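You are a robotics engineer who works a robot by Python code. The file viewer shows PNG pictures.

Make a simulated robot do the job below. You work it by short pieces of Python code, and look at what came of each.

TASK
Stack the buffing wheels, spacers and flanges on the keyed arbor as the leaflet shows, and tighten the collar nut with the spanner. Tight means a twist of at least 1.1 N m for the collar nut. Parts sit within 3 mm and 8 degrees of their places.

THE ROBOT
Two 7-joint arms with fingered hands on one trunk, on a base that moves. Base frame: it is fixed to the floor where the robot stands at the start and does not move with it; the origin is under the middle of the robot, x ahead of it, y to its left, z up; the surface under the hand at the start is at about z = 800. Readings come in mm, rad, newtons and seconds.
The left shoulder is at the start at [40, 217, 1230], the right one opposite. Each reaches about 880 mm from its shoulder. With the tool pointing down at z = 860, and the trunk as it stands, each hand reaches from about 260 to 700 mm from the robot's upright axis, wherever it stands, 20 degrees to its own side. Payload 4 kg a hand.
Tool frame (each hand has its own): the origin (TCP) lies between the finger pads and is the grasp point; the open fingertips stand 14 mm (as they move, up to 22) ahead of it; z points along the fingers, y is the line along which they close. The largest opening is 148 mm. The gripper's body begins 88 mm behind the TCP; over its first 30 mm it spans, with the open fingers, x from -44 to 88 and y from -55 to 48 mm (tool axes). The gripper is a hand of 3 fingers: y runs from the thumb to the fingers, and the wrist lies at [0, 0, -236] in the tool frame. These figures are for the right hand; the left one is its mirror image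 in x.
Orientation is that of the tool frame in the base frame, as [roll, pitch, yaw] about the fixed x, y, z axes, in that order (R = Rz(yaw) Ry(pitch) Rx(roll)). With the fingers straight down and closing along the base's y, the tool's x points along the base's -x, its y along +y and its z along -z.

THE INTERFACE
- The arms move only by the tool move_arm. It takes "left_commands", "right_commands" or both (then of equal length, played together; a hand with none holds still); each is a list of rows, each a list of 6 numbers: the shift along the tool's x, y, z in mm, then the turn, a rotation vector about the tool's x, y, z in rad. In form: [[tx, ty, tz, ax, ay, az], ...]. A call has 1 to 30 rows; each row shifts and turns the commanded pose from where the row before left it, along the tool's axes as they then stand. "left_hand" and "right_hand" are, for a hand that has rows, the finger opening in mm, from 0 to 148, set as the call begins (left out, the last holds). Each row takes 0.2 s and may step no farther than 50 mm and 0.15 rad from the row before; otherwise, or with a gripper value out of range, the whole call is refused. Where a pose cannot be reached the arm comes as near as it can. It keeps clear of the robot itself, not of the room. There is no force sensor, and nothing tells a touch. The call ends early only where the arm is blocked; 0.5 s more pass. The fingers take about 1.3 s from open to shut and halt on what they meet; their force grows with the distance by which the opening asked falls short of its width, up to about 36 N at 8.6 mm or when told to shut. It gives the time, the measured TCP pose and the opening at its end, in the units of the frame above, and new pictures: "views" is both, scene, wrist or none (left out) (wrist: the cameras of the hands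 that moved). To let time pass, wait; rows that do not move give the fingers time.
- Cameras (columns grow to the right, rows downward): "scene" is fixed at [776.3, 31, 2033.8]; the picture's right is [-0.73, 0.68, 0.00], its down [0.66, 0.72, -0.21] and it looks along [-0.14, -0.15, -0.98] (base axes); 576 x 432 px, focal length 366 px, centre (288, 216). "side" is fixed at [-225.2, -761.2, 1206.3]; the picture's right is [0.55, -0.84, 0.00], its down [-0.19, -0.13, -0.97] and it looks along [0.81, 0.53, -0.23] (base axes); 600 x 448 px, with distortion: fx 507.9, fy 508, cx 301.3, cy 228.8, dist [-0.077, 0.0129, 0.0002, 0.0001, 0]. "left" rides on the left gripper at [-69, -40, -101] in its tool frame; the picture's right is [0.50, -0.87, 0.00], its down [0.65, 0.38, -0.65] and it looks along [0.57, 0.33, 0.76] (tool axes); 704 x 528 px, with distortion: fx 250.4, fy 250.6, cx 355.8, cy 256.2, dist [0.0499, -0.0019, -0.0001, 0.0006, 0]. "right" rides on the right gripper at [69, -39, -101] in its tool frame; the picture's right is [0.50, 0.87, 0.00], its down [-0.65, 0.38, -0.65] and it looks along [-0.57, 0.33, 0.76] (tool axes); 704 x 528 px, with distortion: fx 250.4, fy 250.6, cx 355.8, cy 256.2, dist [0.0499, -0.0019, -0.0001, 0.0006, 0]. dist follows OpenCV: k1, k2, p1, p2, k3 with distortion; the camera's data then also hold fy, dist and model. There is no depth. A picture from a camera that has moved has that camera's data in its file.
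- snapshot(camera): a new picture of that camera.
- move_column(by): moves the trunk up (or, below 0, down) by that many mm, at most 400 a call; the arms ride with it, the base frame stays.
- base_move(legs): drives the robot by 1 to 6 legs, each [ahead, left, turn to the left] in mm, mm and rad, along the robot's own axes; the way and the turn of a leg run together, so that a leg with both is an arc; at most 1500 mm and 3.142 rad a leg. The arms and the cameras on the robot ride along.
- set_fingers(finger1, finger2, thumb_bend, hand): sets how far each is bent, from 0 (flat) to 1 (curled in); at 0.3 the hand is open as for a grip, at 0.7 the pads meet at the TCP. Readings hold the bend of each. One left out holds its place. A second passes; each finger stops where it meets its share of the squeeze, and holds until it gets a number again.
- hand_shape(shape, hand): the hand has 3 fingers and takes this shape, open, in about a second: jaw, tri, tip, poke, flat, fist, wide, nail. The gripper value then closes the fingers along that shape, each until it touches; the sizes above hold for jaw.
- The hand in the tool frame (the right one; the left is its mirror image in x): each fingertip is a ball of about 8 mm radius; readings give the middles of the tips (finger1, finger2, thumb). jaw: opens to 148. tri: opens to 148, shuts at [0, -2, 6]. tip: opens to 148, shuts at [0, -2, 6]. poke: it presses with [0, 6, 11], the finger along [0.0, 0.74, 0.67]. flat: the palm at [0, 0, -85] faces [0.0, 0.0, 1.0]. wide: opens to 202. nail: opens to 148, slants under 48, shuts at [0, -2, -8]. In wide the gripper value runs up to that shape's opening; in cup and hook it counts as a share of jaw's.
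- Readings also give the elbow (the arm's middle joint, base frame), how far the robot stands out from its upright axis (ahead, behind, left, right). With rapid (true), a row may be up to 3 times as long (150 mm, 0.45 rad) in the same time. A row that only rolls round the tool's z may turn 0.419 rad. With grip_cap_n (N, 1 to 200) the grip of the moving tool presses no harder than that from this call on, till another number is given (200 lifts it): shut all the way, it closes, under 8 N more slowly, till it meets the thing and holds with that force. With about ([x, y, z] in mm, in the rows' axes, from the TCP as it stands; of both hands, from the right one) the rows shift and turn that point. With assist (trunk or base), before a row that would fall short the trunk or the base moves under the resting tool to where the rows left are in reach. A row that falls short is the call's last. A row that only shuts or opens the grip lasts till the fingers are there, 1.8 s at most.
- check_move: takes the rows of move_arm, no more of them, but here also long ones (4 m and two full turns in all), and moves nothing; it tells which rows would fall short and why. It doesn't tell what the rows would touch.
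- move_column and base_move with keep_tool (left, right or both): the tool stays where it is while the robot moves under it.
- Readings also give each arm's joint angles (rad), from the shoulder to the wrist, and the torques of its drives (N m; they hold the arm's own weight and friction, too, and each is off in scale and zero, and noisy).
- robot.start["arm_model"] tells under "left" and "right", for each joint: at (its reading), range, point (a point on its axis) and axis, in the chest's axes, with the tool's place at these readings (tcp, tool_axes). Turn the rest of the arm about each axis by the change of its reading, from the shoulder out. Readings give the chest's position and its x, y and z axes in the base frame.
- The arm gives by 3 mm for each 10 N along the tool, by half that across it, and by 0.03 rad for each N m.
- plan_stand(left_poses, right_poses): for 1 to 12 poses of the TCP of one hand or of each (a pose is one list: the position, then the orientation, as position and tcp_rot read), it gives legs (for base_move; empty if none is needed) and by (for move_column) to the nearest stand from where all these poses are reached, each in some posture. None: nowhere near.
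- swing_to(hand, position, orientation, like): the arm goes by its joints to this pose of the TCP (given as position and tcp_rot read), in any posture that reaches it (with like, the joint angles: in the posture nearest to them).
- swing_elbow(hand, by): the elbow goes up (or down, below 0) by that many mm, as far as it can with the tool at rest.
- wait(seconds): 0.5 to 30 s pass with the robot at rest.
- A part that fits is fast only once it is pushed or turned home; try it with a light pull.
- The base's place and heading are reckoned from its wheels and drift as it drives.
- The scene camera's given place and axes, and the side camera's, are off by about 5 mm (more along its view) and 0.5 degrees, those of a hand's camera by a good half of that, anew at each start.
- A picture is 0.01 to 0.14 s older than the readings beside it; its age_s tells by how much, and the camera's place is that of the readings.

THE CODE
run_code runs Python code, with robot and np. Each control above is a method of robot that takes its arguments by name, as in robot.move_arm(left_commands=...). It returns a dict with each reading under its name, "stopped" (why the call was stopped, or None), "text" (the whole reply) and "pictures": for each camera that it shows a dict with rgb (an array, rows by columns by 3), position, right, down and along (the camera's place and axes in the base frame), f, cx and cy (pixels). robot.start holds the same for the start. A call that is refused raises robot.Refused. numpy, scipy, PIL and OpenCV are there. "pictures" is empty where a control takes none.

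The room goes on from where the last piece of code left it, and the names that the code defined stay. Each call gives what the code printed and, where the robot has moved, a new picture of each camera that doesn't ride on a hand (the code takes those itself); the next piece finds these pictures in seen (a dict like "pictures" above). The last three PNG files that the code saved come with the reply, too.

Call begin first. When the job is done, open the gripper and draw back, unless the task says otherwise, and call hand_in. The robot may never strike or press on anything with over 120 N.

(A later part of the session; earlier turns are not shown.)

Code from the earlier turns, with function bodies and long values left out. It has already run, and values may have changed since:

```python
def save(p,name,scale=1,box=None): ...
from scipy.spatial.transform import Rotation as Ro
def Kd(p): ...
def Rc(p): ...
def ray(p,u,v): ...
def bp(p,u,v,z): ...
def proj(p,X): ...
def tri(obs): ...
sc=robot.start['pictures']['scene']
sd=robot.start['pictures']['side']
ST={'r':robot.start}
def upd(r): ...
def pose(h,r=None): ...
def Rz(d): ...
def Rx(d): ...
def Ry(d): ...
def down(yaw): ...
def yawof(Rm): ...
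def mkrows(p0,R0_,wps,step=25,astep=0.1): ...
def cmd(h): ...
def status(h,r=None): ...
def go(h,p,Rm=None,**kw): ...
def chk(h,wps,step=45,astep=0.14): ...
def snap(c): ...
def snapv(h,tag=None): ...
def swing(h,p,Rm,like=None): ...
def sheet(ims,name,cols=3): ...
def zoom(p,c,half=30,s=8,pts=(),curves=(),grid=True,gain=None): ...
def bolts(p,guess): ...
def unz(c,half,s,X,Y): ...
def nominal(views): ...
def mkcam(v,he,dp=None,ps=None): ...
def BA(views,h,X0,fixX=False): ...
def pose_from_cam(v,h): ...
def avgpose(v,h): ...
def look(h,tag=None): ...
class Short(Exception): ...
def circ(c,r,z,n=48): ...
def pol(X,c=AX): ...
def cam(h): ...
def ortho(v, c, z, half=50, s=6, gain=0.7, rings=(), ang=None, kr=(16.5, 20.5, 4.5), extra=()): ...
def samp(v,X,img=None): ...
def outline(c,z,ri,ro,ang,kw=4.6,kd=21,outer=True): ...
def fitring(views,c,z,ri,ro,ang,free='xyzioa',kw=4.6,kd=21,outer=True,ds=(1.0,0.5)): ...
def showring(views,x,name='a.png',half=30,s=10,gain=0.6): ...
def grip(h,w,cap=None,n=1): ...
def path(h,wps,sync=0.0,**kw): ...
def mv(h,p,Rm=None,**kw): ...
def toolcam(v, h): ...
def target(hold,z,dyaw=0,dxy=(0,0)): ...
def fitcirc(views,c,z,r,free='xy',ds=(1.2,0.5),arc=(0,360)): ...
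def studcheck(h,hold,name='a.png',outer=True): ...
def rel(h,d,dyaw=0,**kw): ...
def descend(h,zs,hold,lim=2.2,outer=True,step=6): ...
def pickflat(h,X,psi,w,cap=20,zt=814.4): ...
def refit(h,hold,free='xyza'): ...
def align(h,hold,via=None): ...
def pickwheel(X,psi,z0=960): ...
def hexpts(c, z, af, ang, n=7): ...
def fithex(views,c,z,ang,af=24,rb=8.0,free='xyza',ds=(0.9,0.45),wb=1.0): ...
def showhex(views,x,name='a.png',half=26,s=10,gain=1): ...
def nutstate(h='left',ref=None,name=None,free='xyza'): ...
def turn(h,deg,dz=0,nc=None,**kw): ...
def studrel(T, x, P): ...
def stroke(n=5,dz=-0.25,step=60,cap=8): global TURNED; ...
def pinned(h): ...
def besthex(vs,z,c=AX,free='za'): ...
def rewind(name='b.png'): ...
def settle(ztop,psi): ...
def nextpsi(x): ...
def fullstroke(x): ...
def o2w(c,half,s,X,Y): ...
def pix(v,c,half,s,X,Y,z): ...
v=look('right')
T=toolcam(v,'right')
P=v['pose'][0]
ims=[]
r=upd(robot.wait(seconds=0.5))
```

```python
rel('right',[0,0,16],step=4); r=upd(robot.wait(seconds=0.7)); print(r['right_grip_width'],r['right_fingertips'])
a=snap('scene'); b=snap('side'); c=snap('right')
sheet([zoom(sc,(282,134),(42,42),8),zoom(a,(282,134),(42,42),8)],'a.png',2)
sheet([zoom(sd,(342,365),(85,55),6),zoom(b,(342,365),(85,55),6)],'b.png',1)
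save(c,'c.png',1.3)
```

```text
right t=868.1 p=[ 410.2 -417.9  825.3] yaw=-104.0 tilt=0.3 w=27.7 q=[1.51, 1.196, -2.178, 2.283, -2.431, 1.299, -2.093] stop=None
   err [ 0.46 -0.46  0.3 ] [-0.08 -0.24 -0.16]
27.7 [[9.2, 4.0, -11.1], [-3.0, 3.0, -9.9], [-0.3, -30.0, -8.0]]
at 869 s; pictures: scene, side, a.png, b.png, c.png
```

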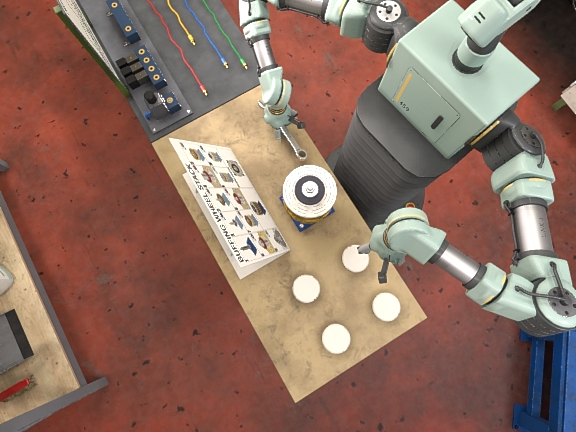

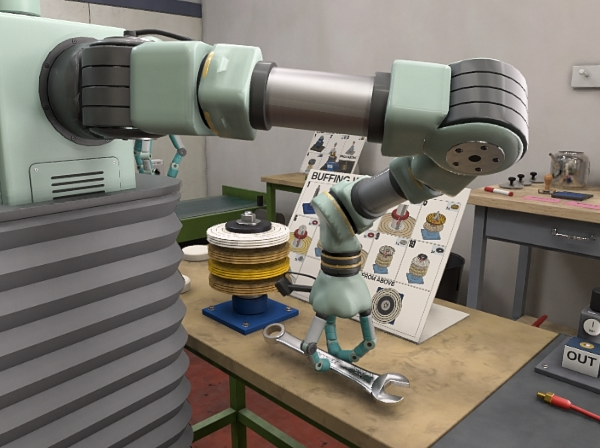

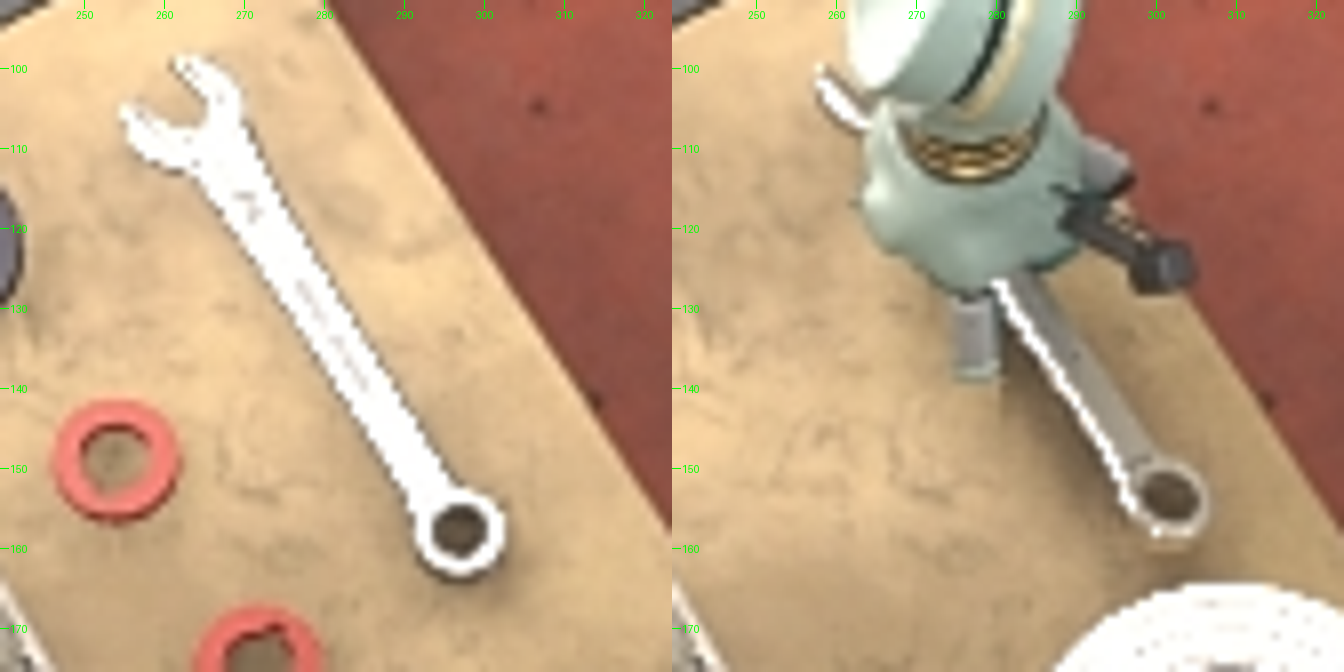

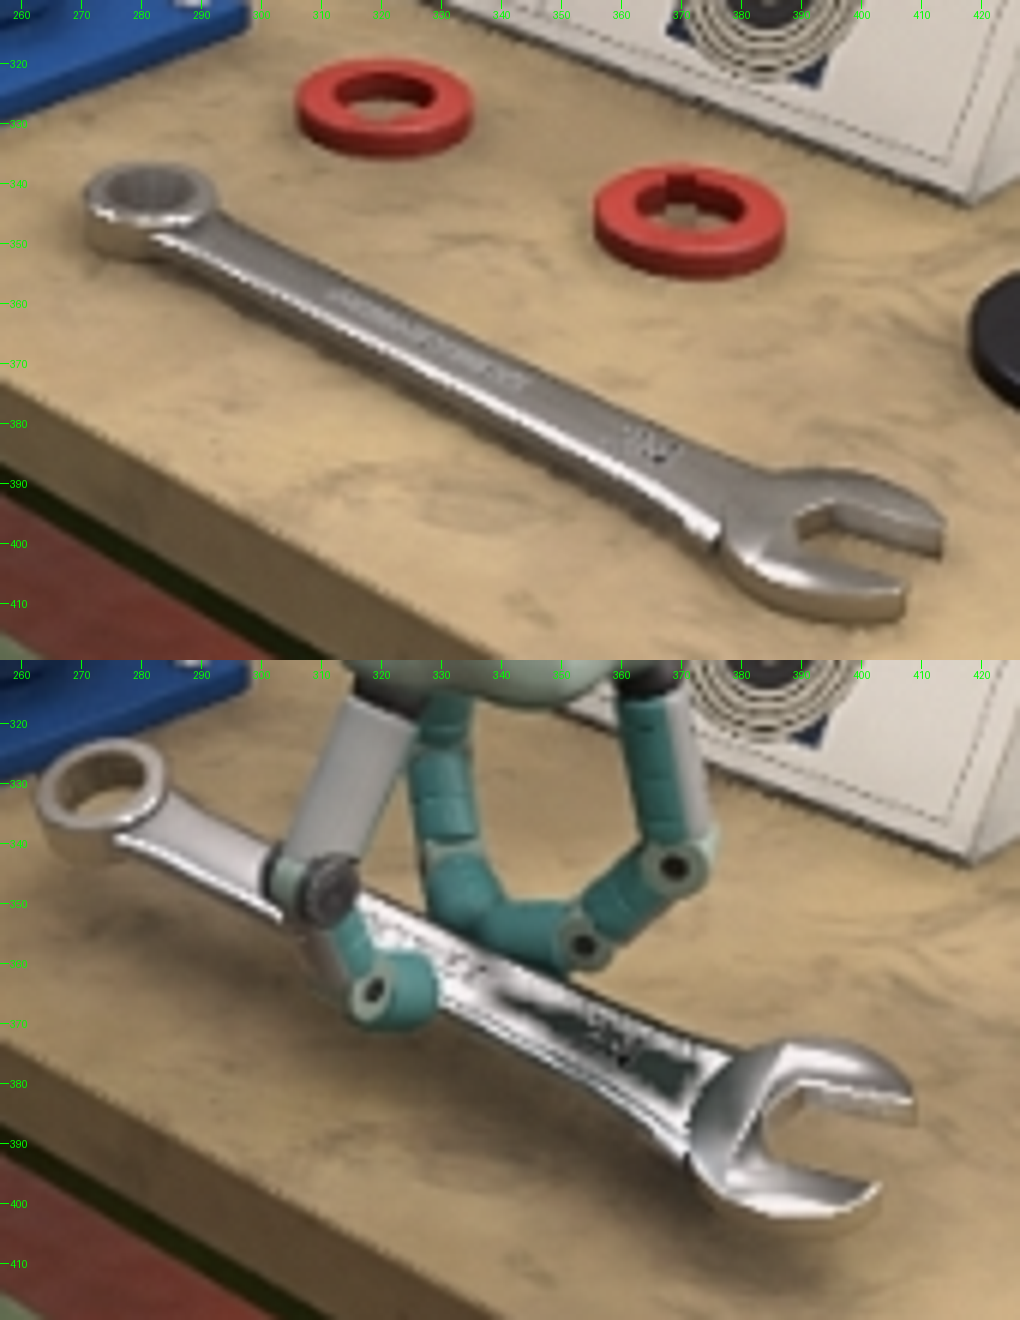

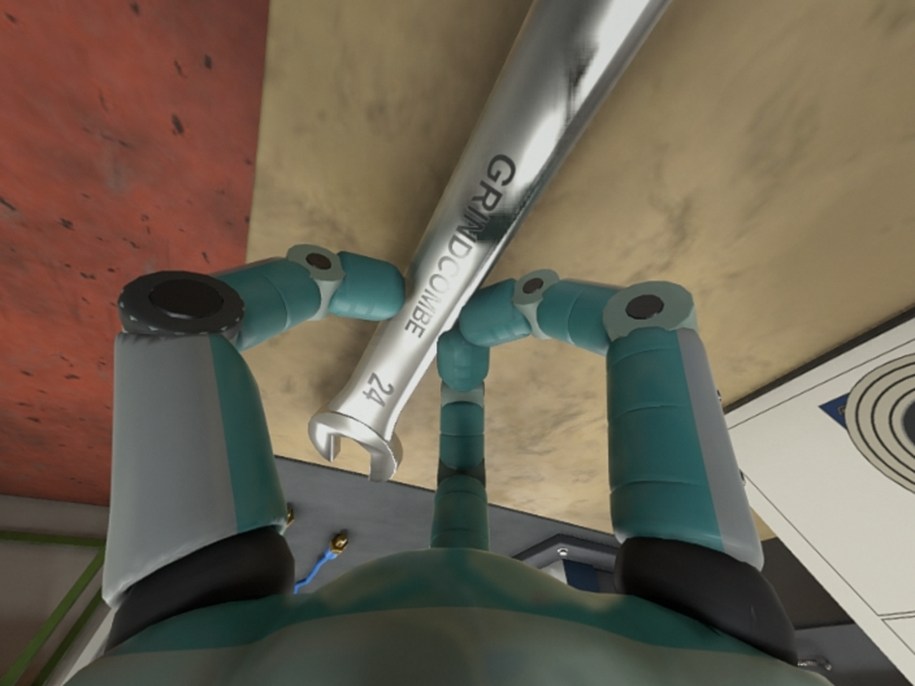

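```python
X0,e0=tri([(sc,296.8,157.5),(sd,281.5,341.3)]); X1,e1=tri([(sc,301.8,153.3),(sd,273.5,329.8)])
ring=X1-X0+np.array([436,-292.3,815.4]); print(X0,X1,ring,e0,e1)
d=np.array([511,-212.5])-ring[:2]-np.array([2.5,-0.6]); print(d)
rel('right',[d[0],d[1]-40,0],step=8); rel('right',[0,40,0],step=6)
r=upd(robot.wait(seconds=0.5)); print(r['right_grip_width'],r['right_fingertips'],r['right_elbow'])
zoom(snap('side'),(300,315),(110,75),6).save('a.png')
```

```text
[ 431.14 -292.74  815.12] [ 415.75 -286.16  840.84] [ 420.61 -285.72  841.11] [array([0.7, 0.1]), array([ 1.4, -0.1])] [array([0.4, 0.1]), array([ 0.9, -0.1])]
[87.89 73.82]
right t=871.7 p=[ 496.8 -384.1  824.8] yaw=-104.0 tilt=0.2 w=27.7 q=[1.531, 0.965, -2.112, 2.047, -2.241, 1.271, -2.131] stop=None
   err [-0.83 -0.48 -0.2 ] [-0.07 -0.18 -0.16]
right t=873.8 p=[ 497.7 -343.5  825.6] yaw=-104.0 tilt=0.3 w=27.7 q=[1.51, 0.873, -2.086, 2.08, -2.279, 1.309, -2.014] stop=None
   err [0.07 0.12 0.6 ] [-0.08 -0.24 -0.16]
27.7 [[9.2, 4.0, -11.1], [-3.0, 4.6, -9.7], [-0.3, -30.0, -8.0]] [388.1, -565.5, 1195.8]
at 874 s; pictures: scene, side, a.png
```

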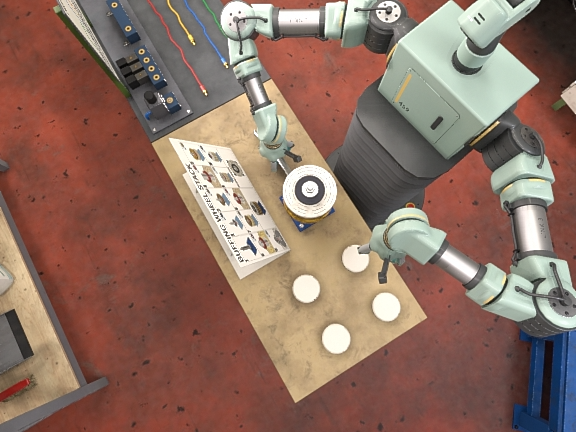

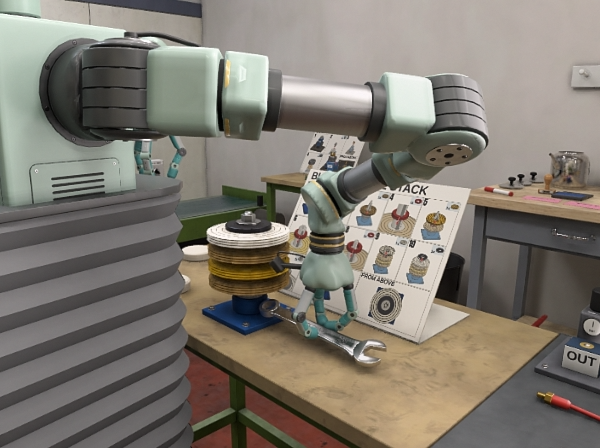

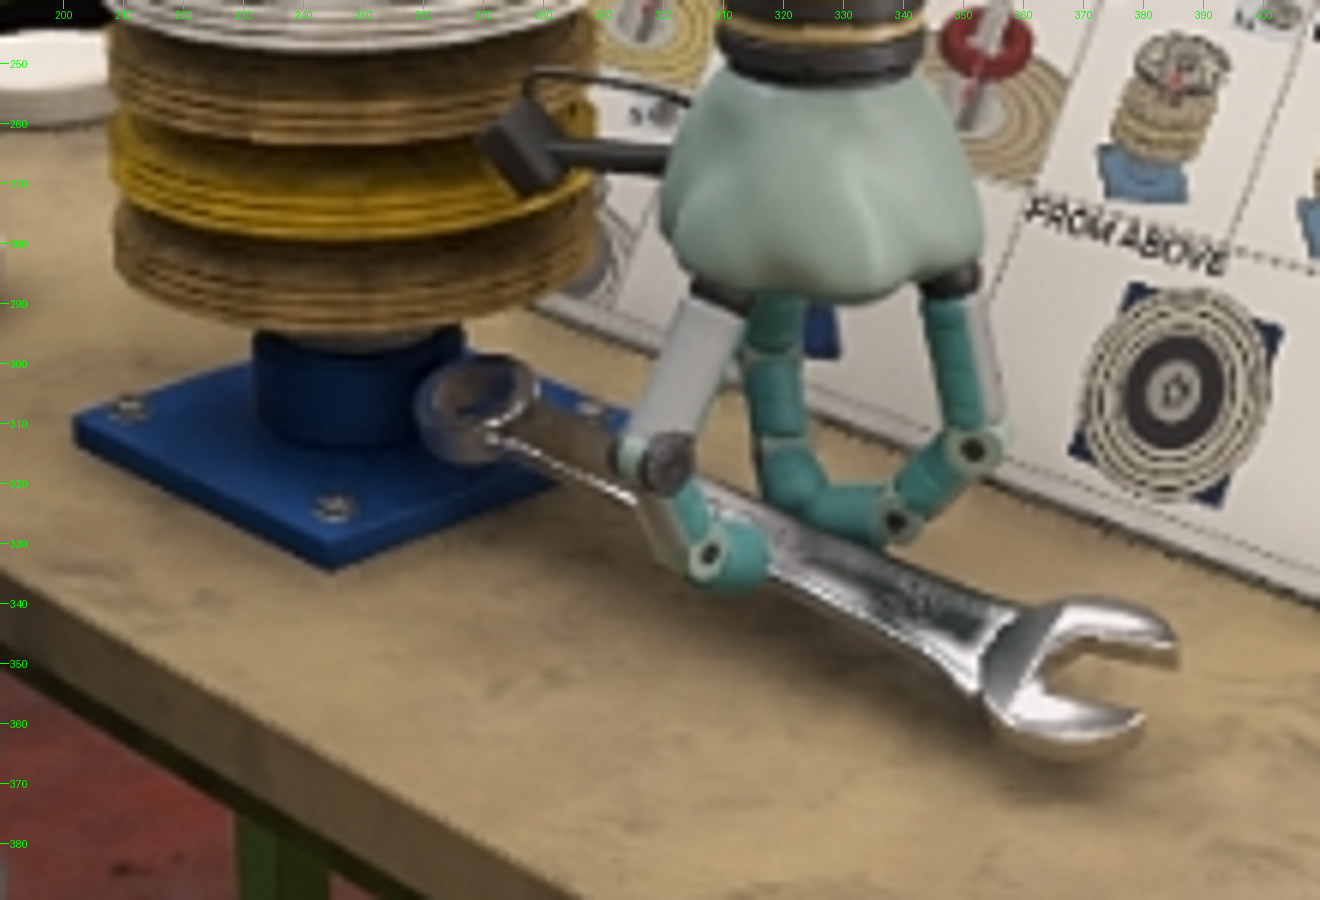

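```python
rel('right',[0,0,-19],step=3)
grip('right',48,cap=8); upd(robot.wait(seconds=0.7))
rel('right',[0,0,45],step=8,quiet=True)
upd(robot.hand_shape(shape='jaw',hand='right')); grip('right',100)
QV=[cam('right')]
mv('right',[475,-400,870],down(256),step=15,quiet=True); QV.append(cam('right'))
mv('right',[475,-400,870],down(180),step=15,astep=0.14,quiet=True); QV.append(cam('right'))
sheet([ortho(v,(478,-380),812,105,2.5,1.0) for v in QV],'a.png',3)
zoom(snap('side'),(300,315),(110,75),6).save('b.png')
```

```text
right t=876.2 p=[ 496.7 -342.7  810.2] yaw=-103.7 tilt=0.2 w=27.4 q=[1.473, 0.86, -2.086, 2.042, -2.281, 1.279, -2.019] stop=None
   err [-0.93  0.92  4.2 ] [0.14 0.19 0.07]
grip 48 -> 50.3 [[27.1, 16.3, -7.7], [-28.5, 15.6, -8.9], [0.5, -41.6, -3.0]] [0.61, 0.6, 0.44] None
grip 100 -> 99.0 [[50.0, 29.1, 7.0], [-50.3, 28.8, 5.7], [-0.4, -58.3, 5.7]] [0.43, 0.43, 0.44] None
at 889 s; pictures: scene, side, a.png, b.png
```

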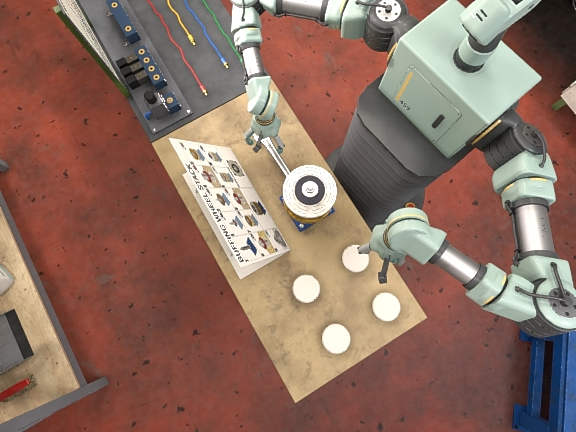

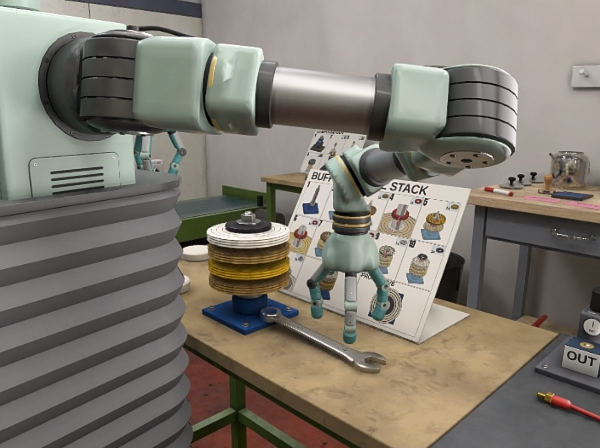

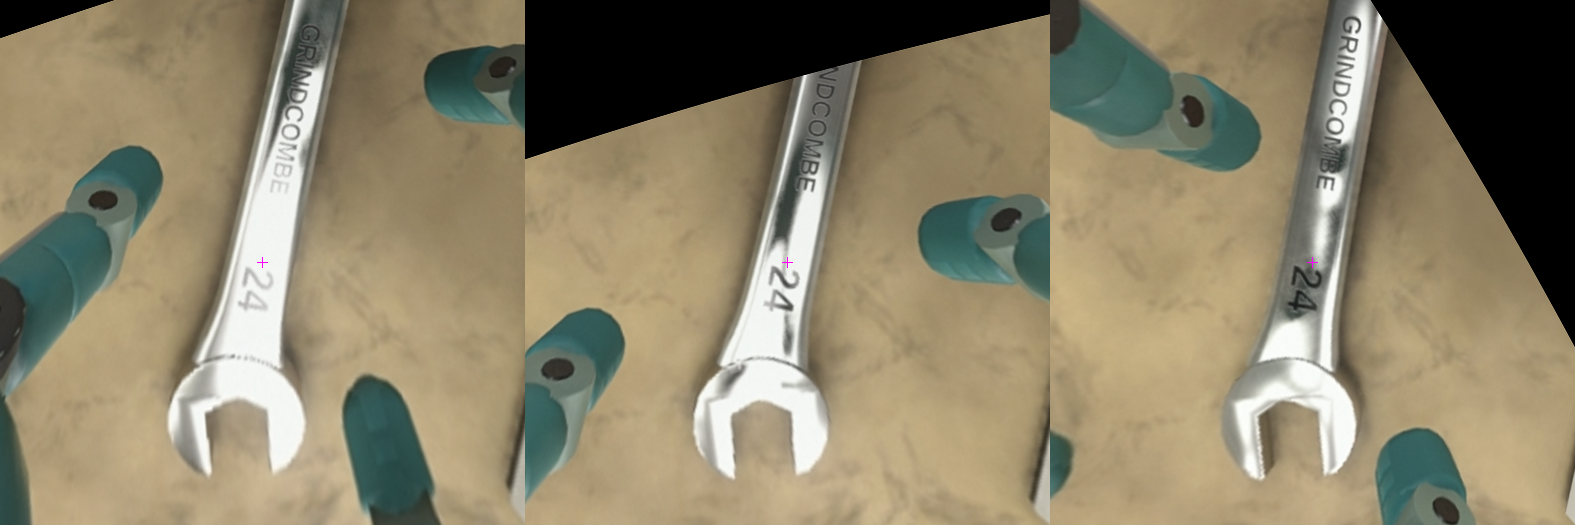

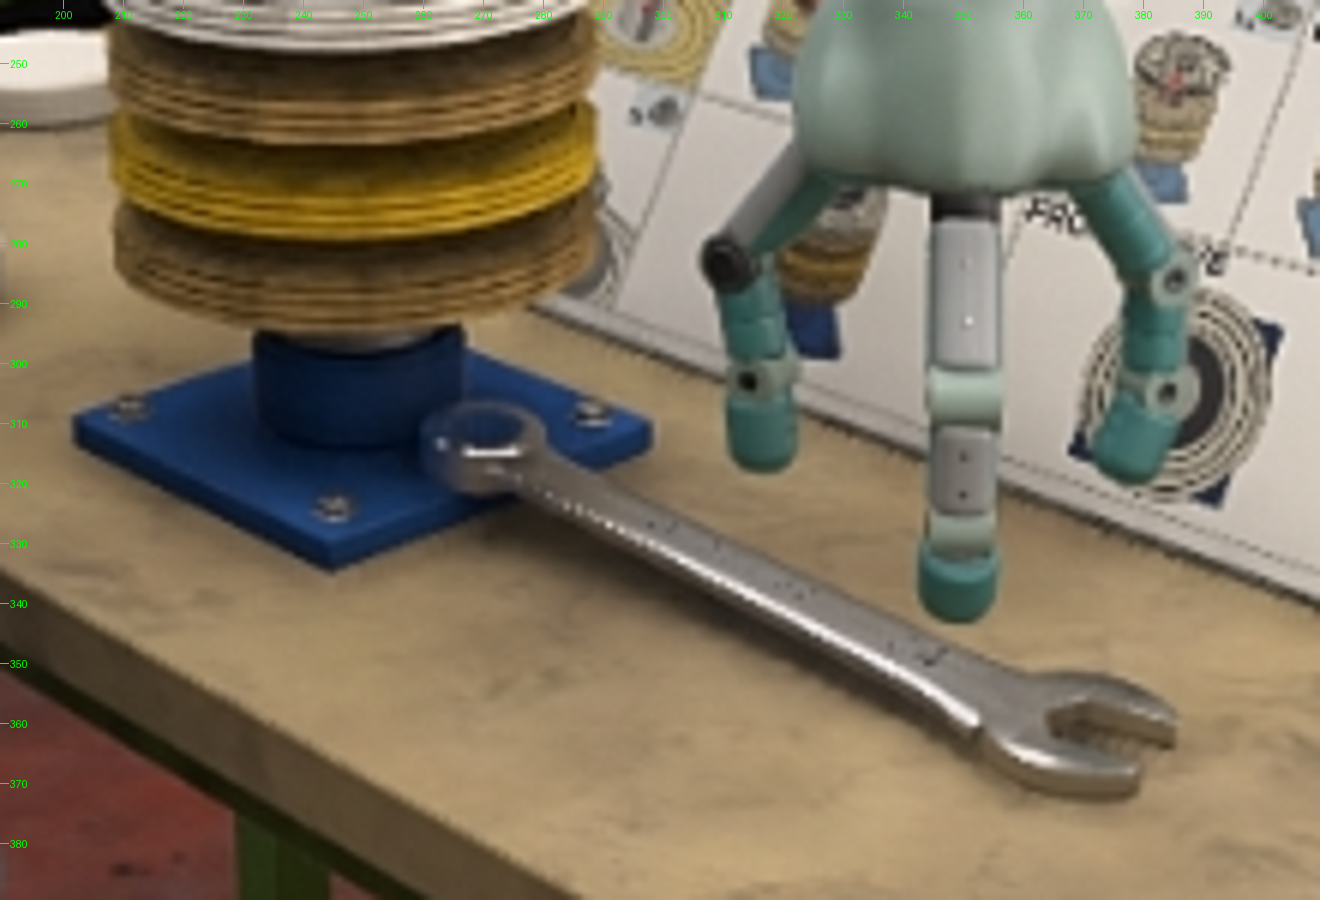

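```python
hd=78.5; GP=np.array([486.0,-338.5]); psi=hd+180
ax_=np.array([np.sin(np.radians(hd)),-np.cos(np.radians(hd)),0])
RG=Ro.from_rotvec(np.radians(2.3)*ax_).as_matrix()@down(psi)
tcp=GP+1.0*ax_[:2]
mv('right',[470,-370,870],down(psi),step=15,astep=0.14,quiet=True)
grip('right',80,cap=25)
mv('right',[*tcp,850],RG,step=10)
mv('right',[*tcp,828],RG,step=6)
def fing(h='right',**kw):
    r=upd(robot.set_fingers(hand=h,**kw)); print('fingers',kw,r[h+'_fingertips'],r[h+'_bend'],r[h+'_grip_width'],r[h+'_position']); return r
fing(finger1=0.48,finger2=0.48,thumb_bend=0.56)
go('right',[*tcp,816.3],RG,step=4)
v=look('right'); T=toolcam(v,'right')
ortho(T,(0,-1),-1.5,55,7,1.0,extra=[(t,-1+s_*10.7) for t in range(-50,51,5) for s_ in(-1,1)]).save('a.png')
zoom(snap('side'),(320,325),(70,50),8).save('b.png')
```

```text
grip 80 -> 72.5 [[37.0, 21.4, 5.0], [-35.7, 21.2, 6.0], [0.0, -46.3, 5.8]] [0.51, 0.52, 0.49] None
right t=894.3 p=[ 486.6 -338.6  849.8] yaw=-101.5 tilt=2.7 w=80.1 q=[1.51, 0.925, -2.047, 2.14, -2.269, 1.309, -2.065] stop=None
   err [-0.38  0.1  -0.2 ] [ 0.37 -0.17 -0.01]
right t=895.5 p=[ 486.2 -339.2  828.3] yaw=-101.4 tilt=2.7 w=80.1 q=[1.457, 0.908, -2.053, 2.103, -2.3, 1.272, -2.049] stop=None
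   err [-0.78 -0.5   0.3 ] [ 0.38 -0.11  0.11]
fingers {'finger1': 0.48, 'finger2': 0.48, 'thumb_bend': 0.56} [[41.3, 24.6, 5.4], [-41.7, 23.9, 5.6], [-0.2, -32.3, 5.7]] [0.48, 0.48, 0.56] 57.4 [486.2, -339.1, 828.2]
right t=897.3 p=[ 487.1 -336.6  817.1] yaw=-101.3 tilt=1.9 w=56.9 q=[1.431, 0.887, -2.059, 2.08, -2.325, 1.265, -2.033] stop=None
   err [0.12 2.1  0.8 ] [-0.43 -0.06  0.22]
at 898 s; pictures: scene, side, a.png, b.png
```

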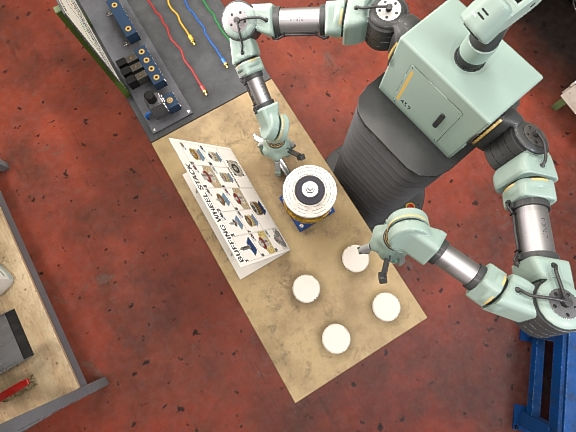

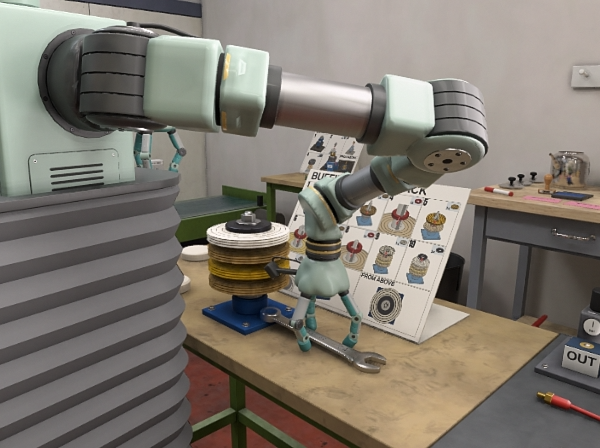

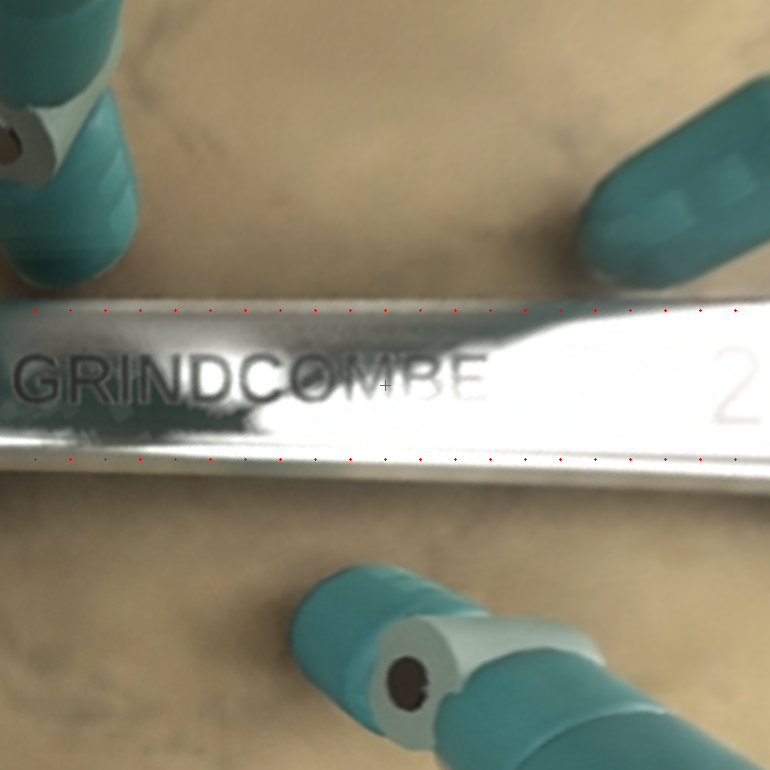

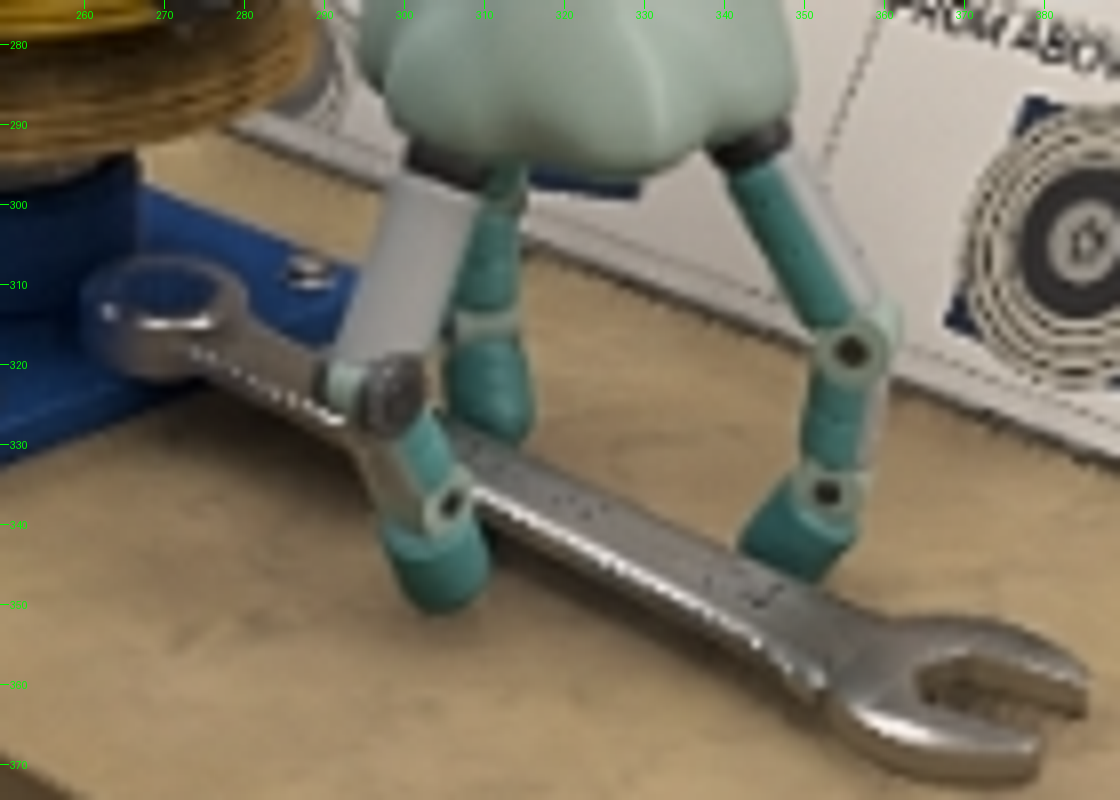

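```python
rel('right',[0,0,-0.8],quiet=True)
fing(finger1=0.53,finger2=0.53,thumb_bend=0.61)
fing(thumb_bend=0.72); r=upd(robot.wait(seconds=1)); print(r['right_fingertips'],r['right_position'])
a=snap('right')
rel('right',[0,0,12],step=3); r=upd(robot.wait(seconds=1)); print(r['right_fingertips'],r['right_joint torques'])
b=snap('right')
sheet([zoom(q,(334,255),(130,120),3,grid=False) for q in (a,b)],'a.png',2)
zoom(snap('side'),(320,325),(70,50),8).save('b.png')
```

```text
fingers {'finger1': 0.53, 'finger2': 0.53, 'thumb_bend': 0.61} [[34.8, 20.1, 6.3], [-30.2, 19.4, 4.8], [0.1, -24.6, 6.9]] [0.53, 0.55, 0.61] 41.2 [487.6, -337.1, 815.8]
fingers {'thumb_bend': 0.72} [[34.6, 14.9, 5.9], [-30.0, 22.7, 5.1], [0.5, 5.6, -1.3]] [0.55, 0.54, 0.78] 20.5 [488.1, -337.6, 815.8]
[[35.6, 21.6, 6.2], [-30.7, 20.4, 5.5], [0.0, -3.2, 2.4]] [487.2, -337.2, 815.9]
right t=903.4 p=[ 487.  -337.8  825.9] yaw=-101.4 tilt=2.0 w=24.3 q=[1.454, 0.897, -2.056, 2.098, -2.311, 1.281, -2.042] stop=None
   err [ 0.02  0.9  -1.6 ] [-0.36 -0.02  0.11]
[[33.0, 19.2, 4.8], [-29.9, 17.8, 6.2], [0.2, 4.5, -2.1]] [16.07, 1.88, 5.36, 2.62, -0.07, 0.1, 0.0]
at 904 s; pictures: scene, side, a.png, b.png
```

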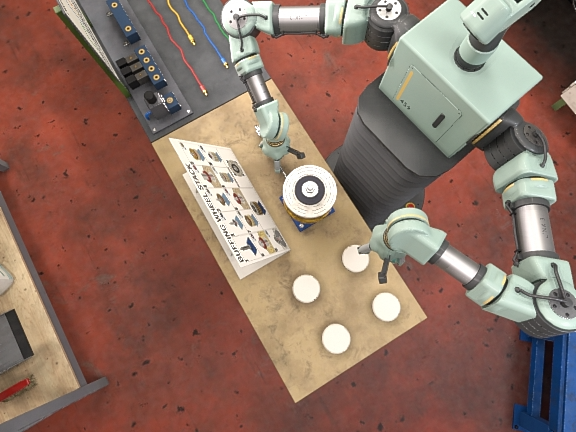

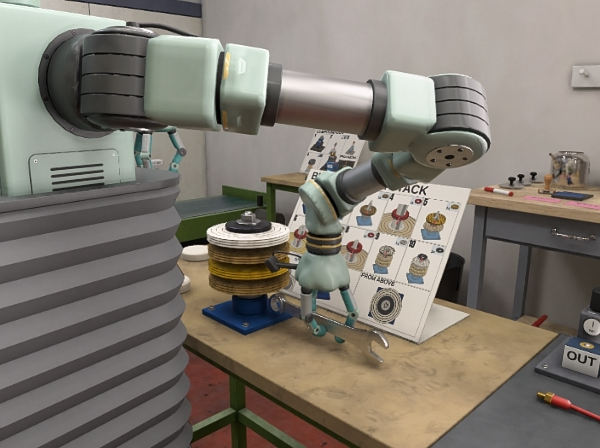

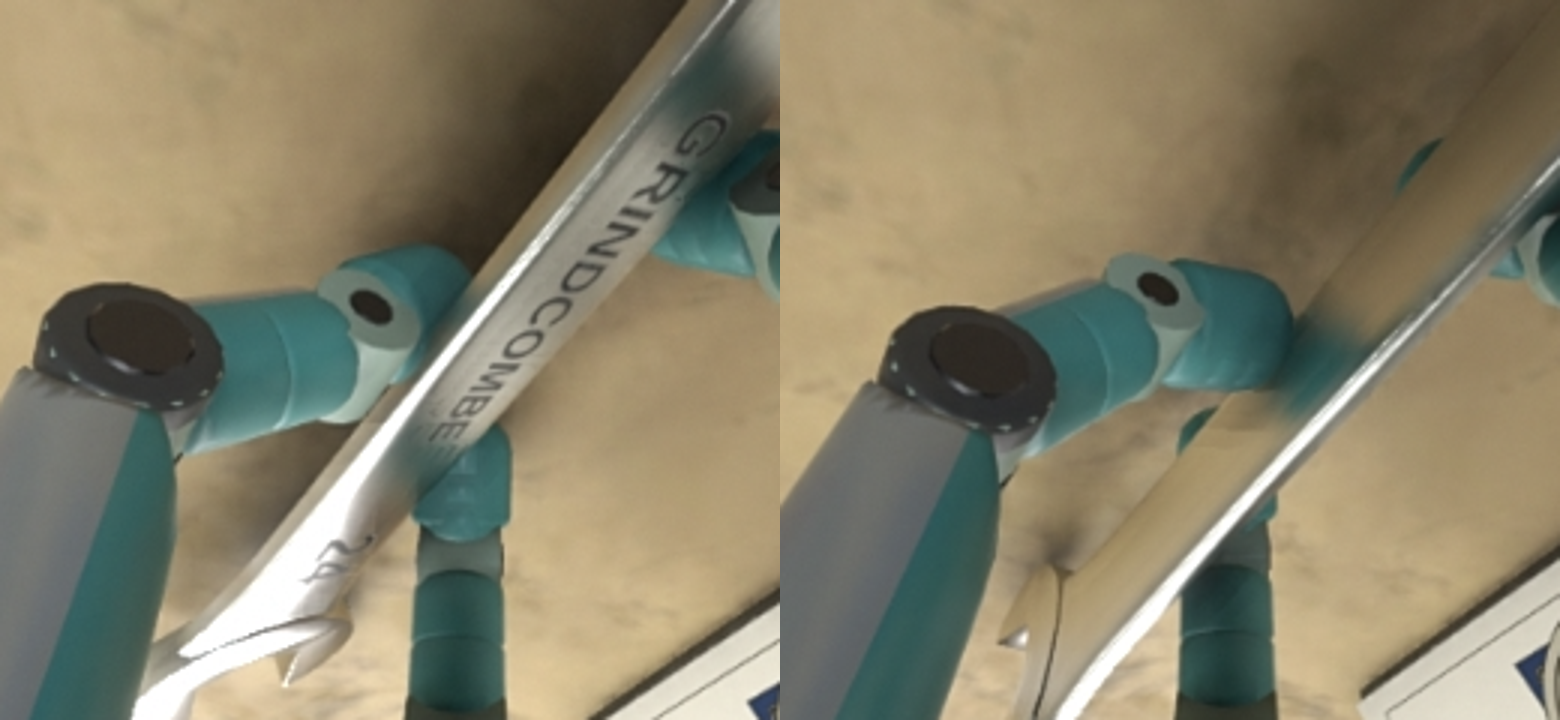

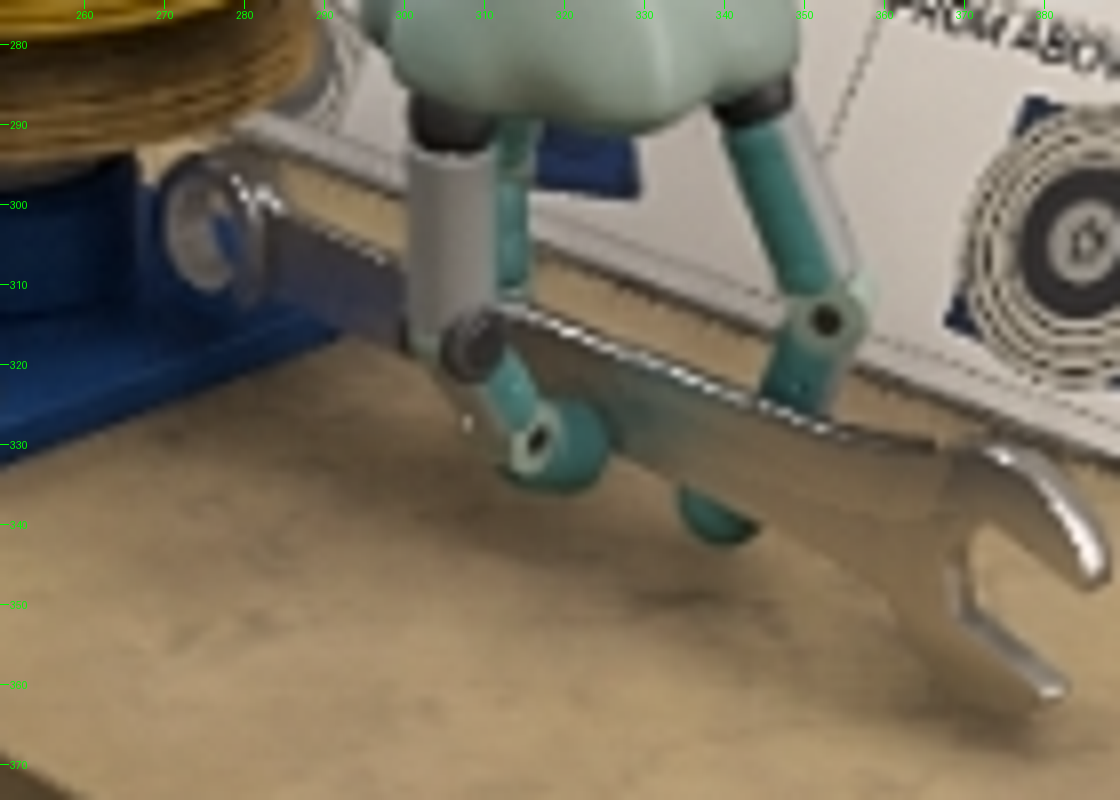

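```python
r=upd(robot.wait(seconds=1)); print(r['right_fingertips'],r['right_bend'],r['right_position'],r['right_joint torques'])
v=cam('right'); s2=snap('side'); c2=snap('scene')
save(v,'a.png',2)
zoom(s2,(330,325),(75,50),10).save('b.png')
zoom(c2,(270,150),(45,45),10).save('c.png')
```

```text
[[33.0, 19.2, 4.8], [-29.9, 17.8, 6.2], [0.2, 4.5, -2.1]] [0.54, 0.56, 0.81] [487.2, -337.4, 826.1] [16.65, 2.21, 5.86, 2.29, -0.1, 0.13, -0.02]
at 906 s; pictures: scene, side, a.png, b.png, c.png
```

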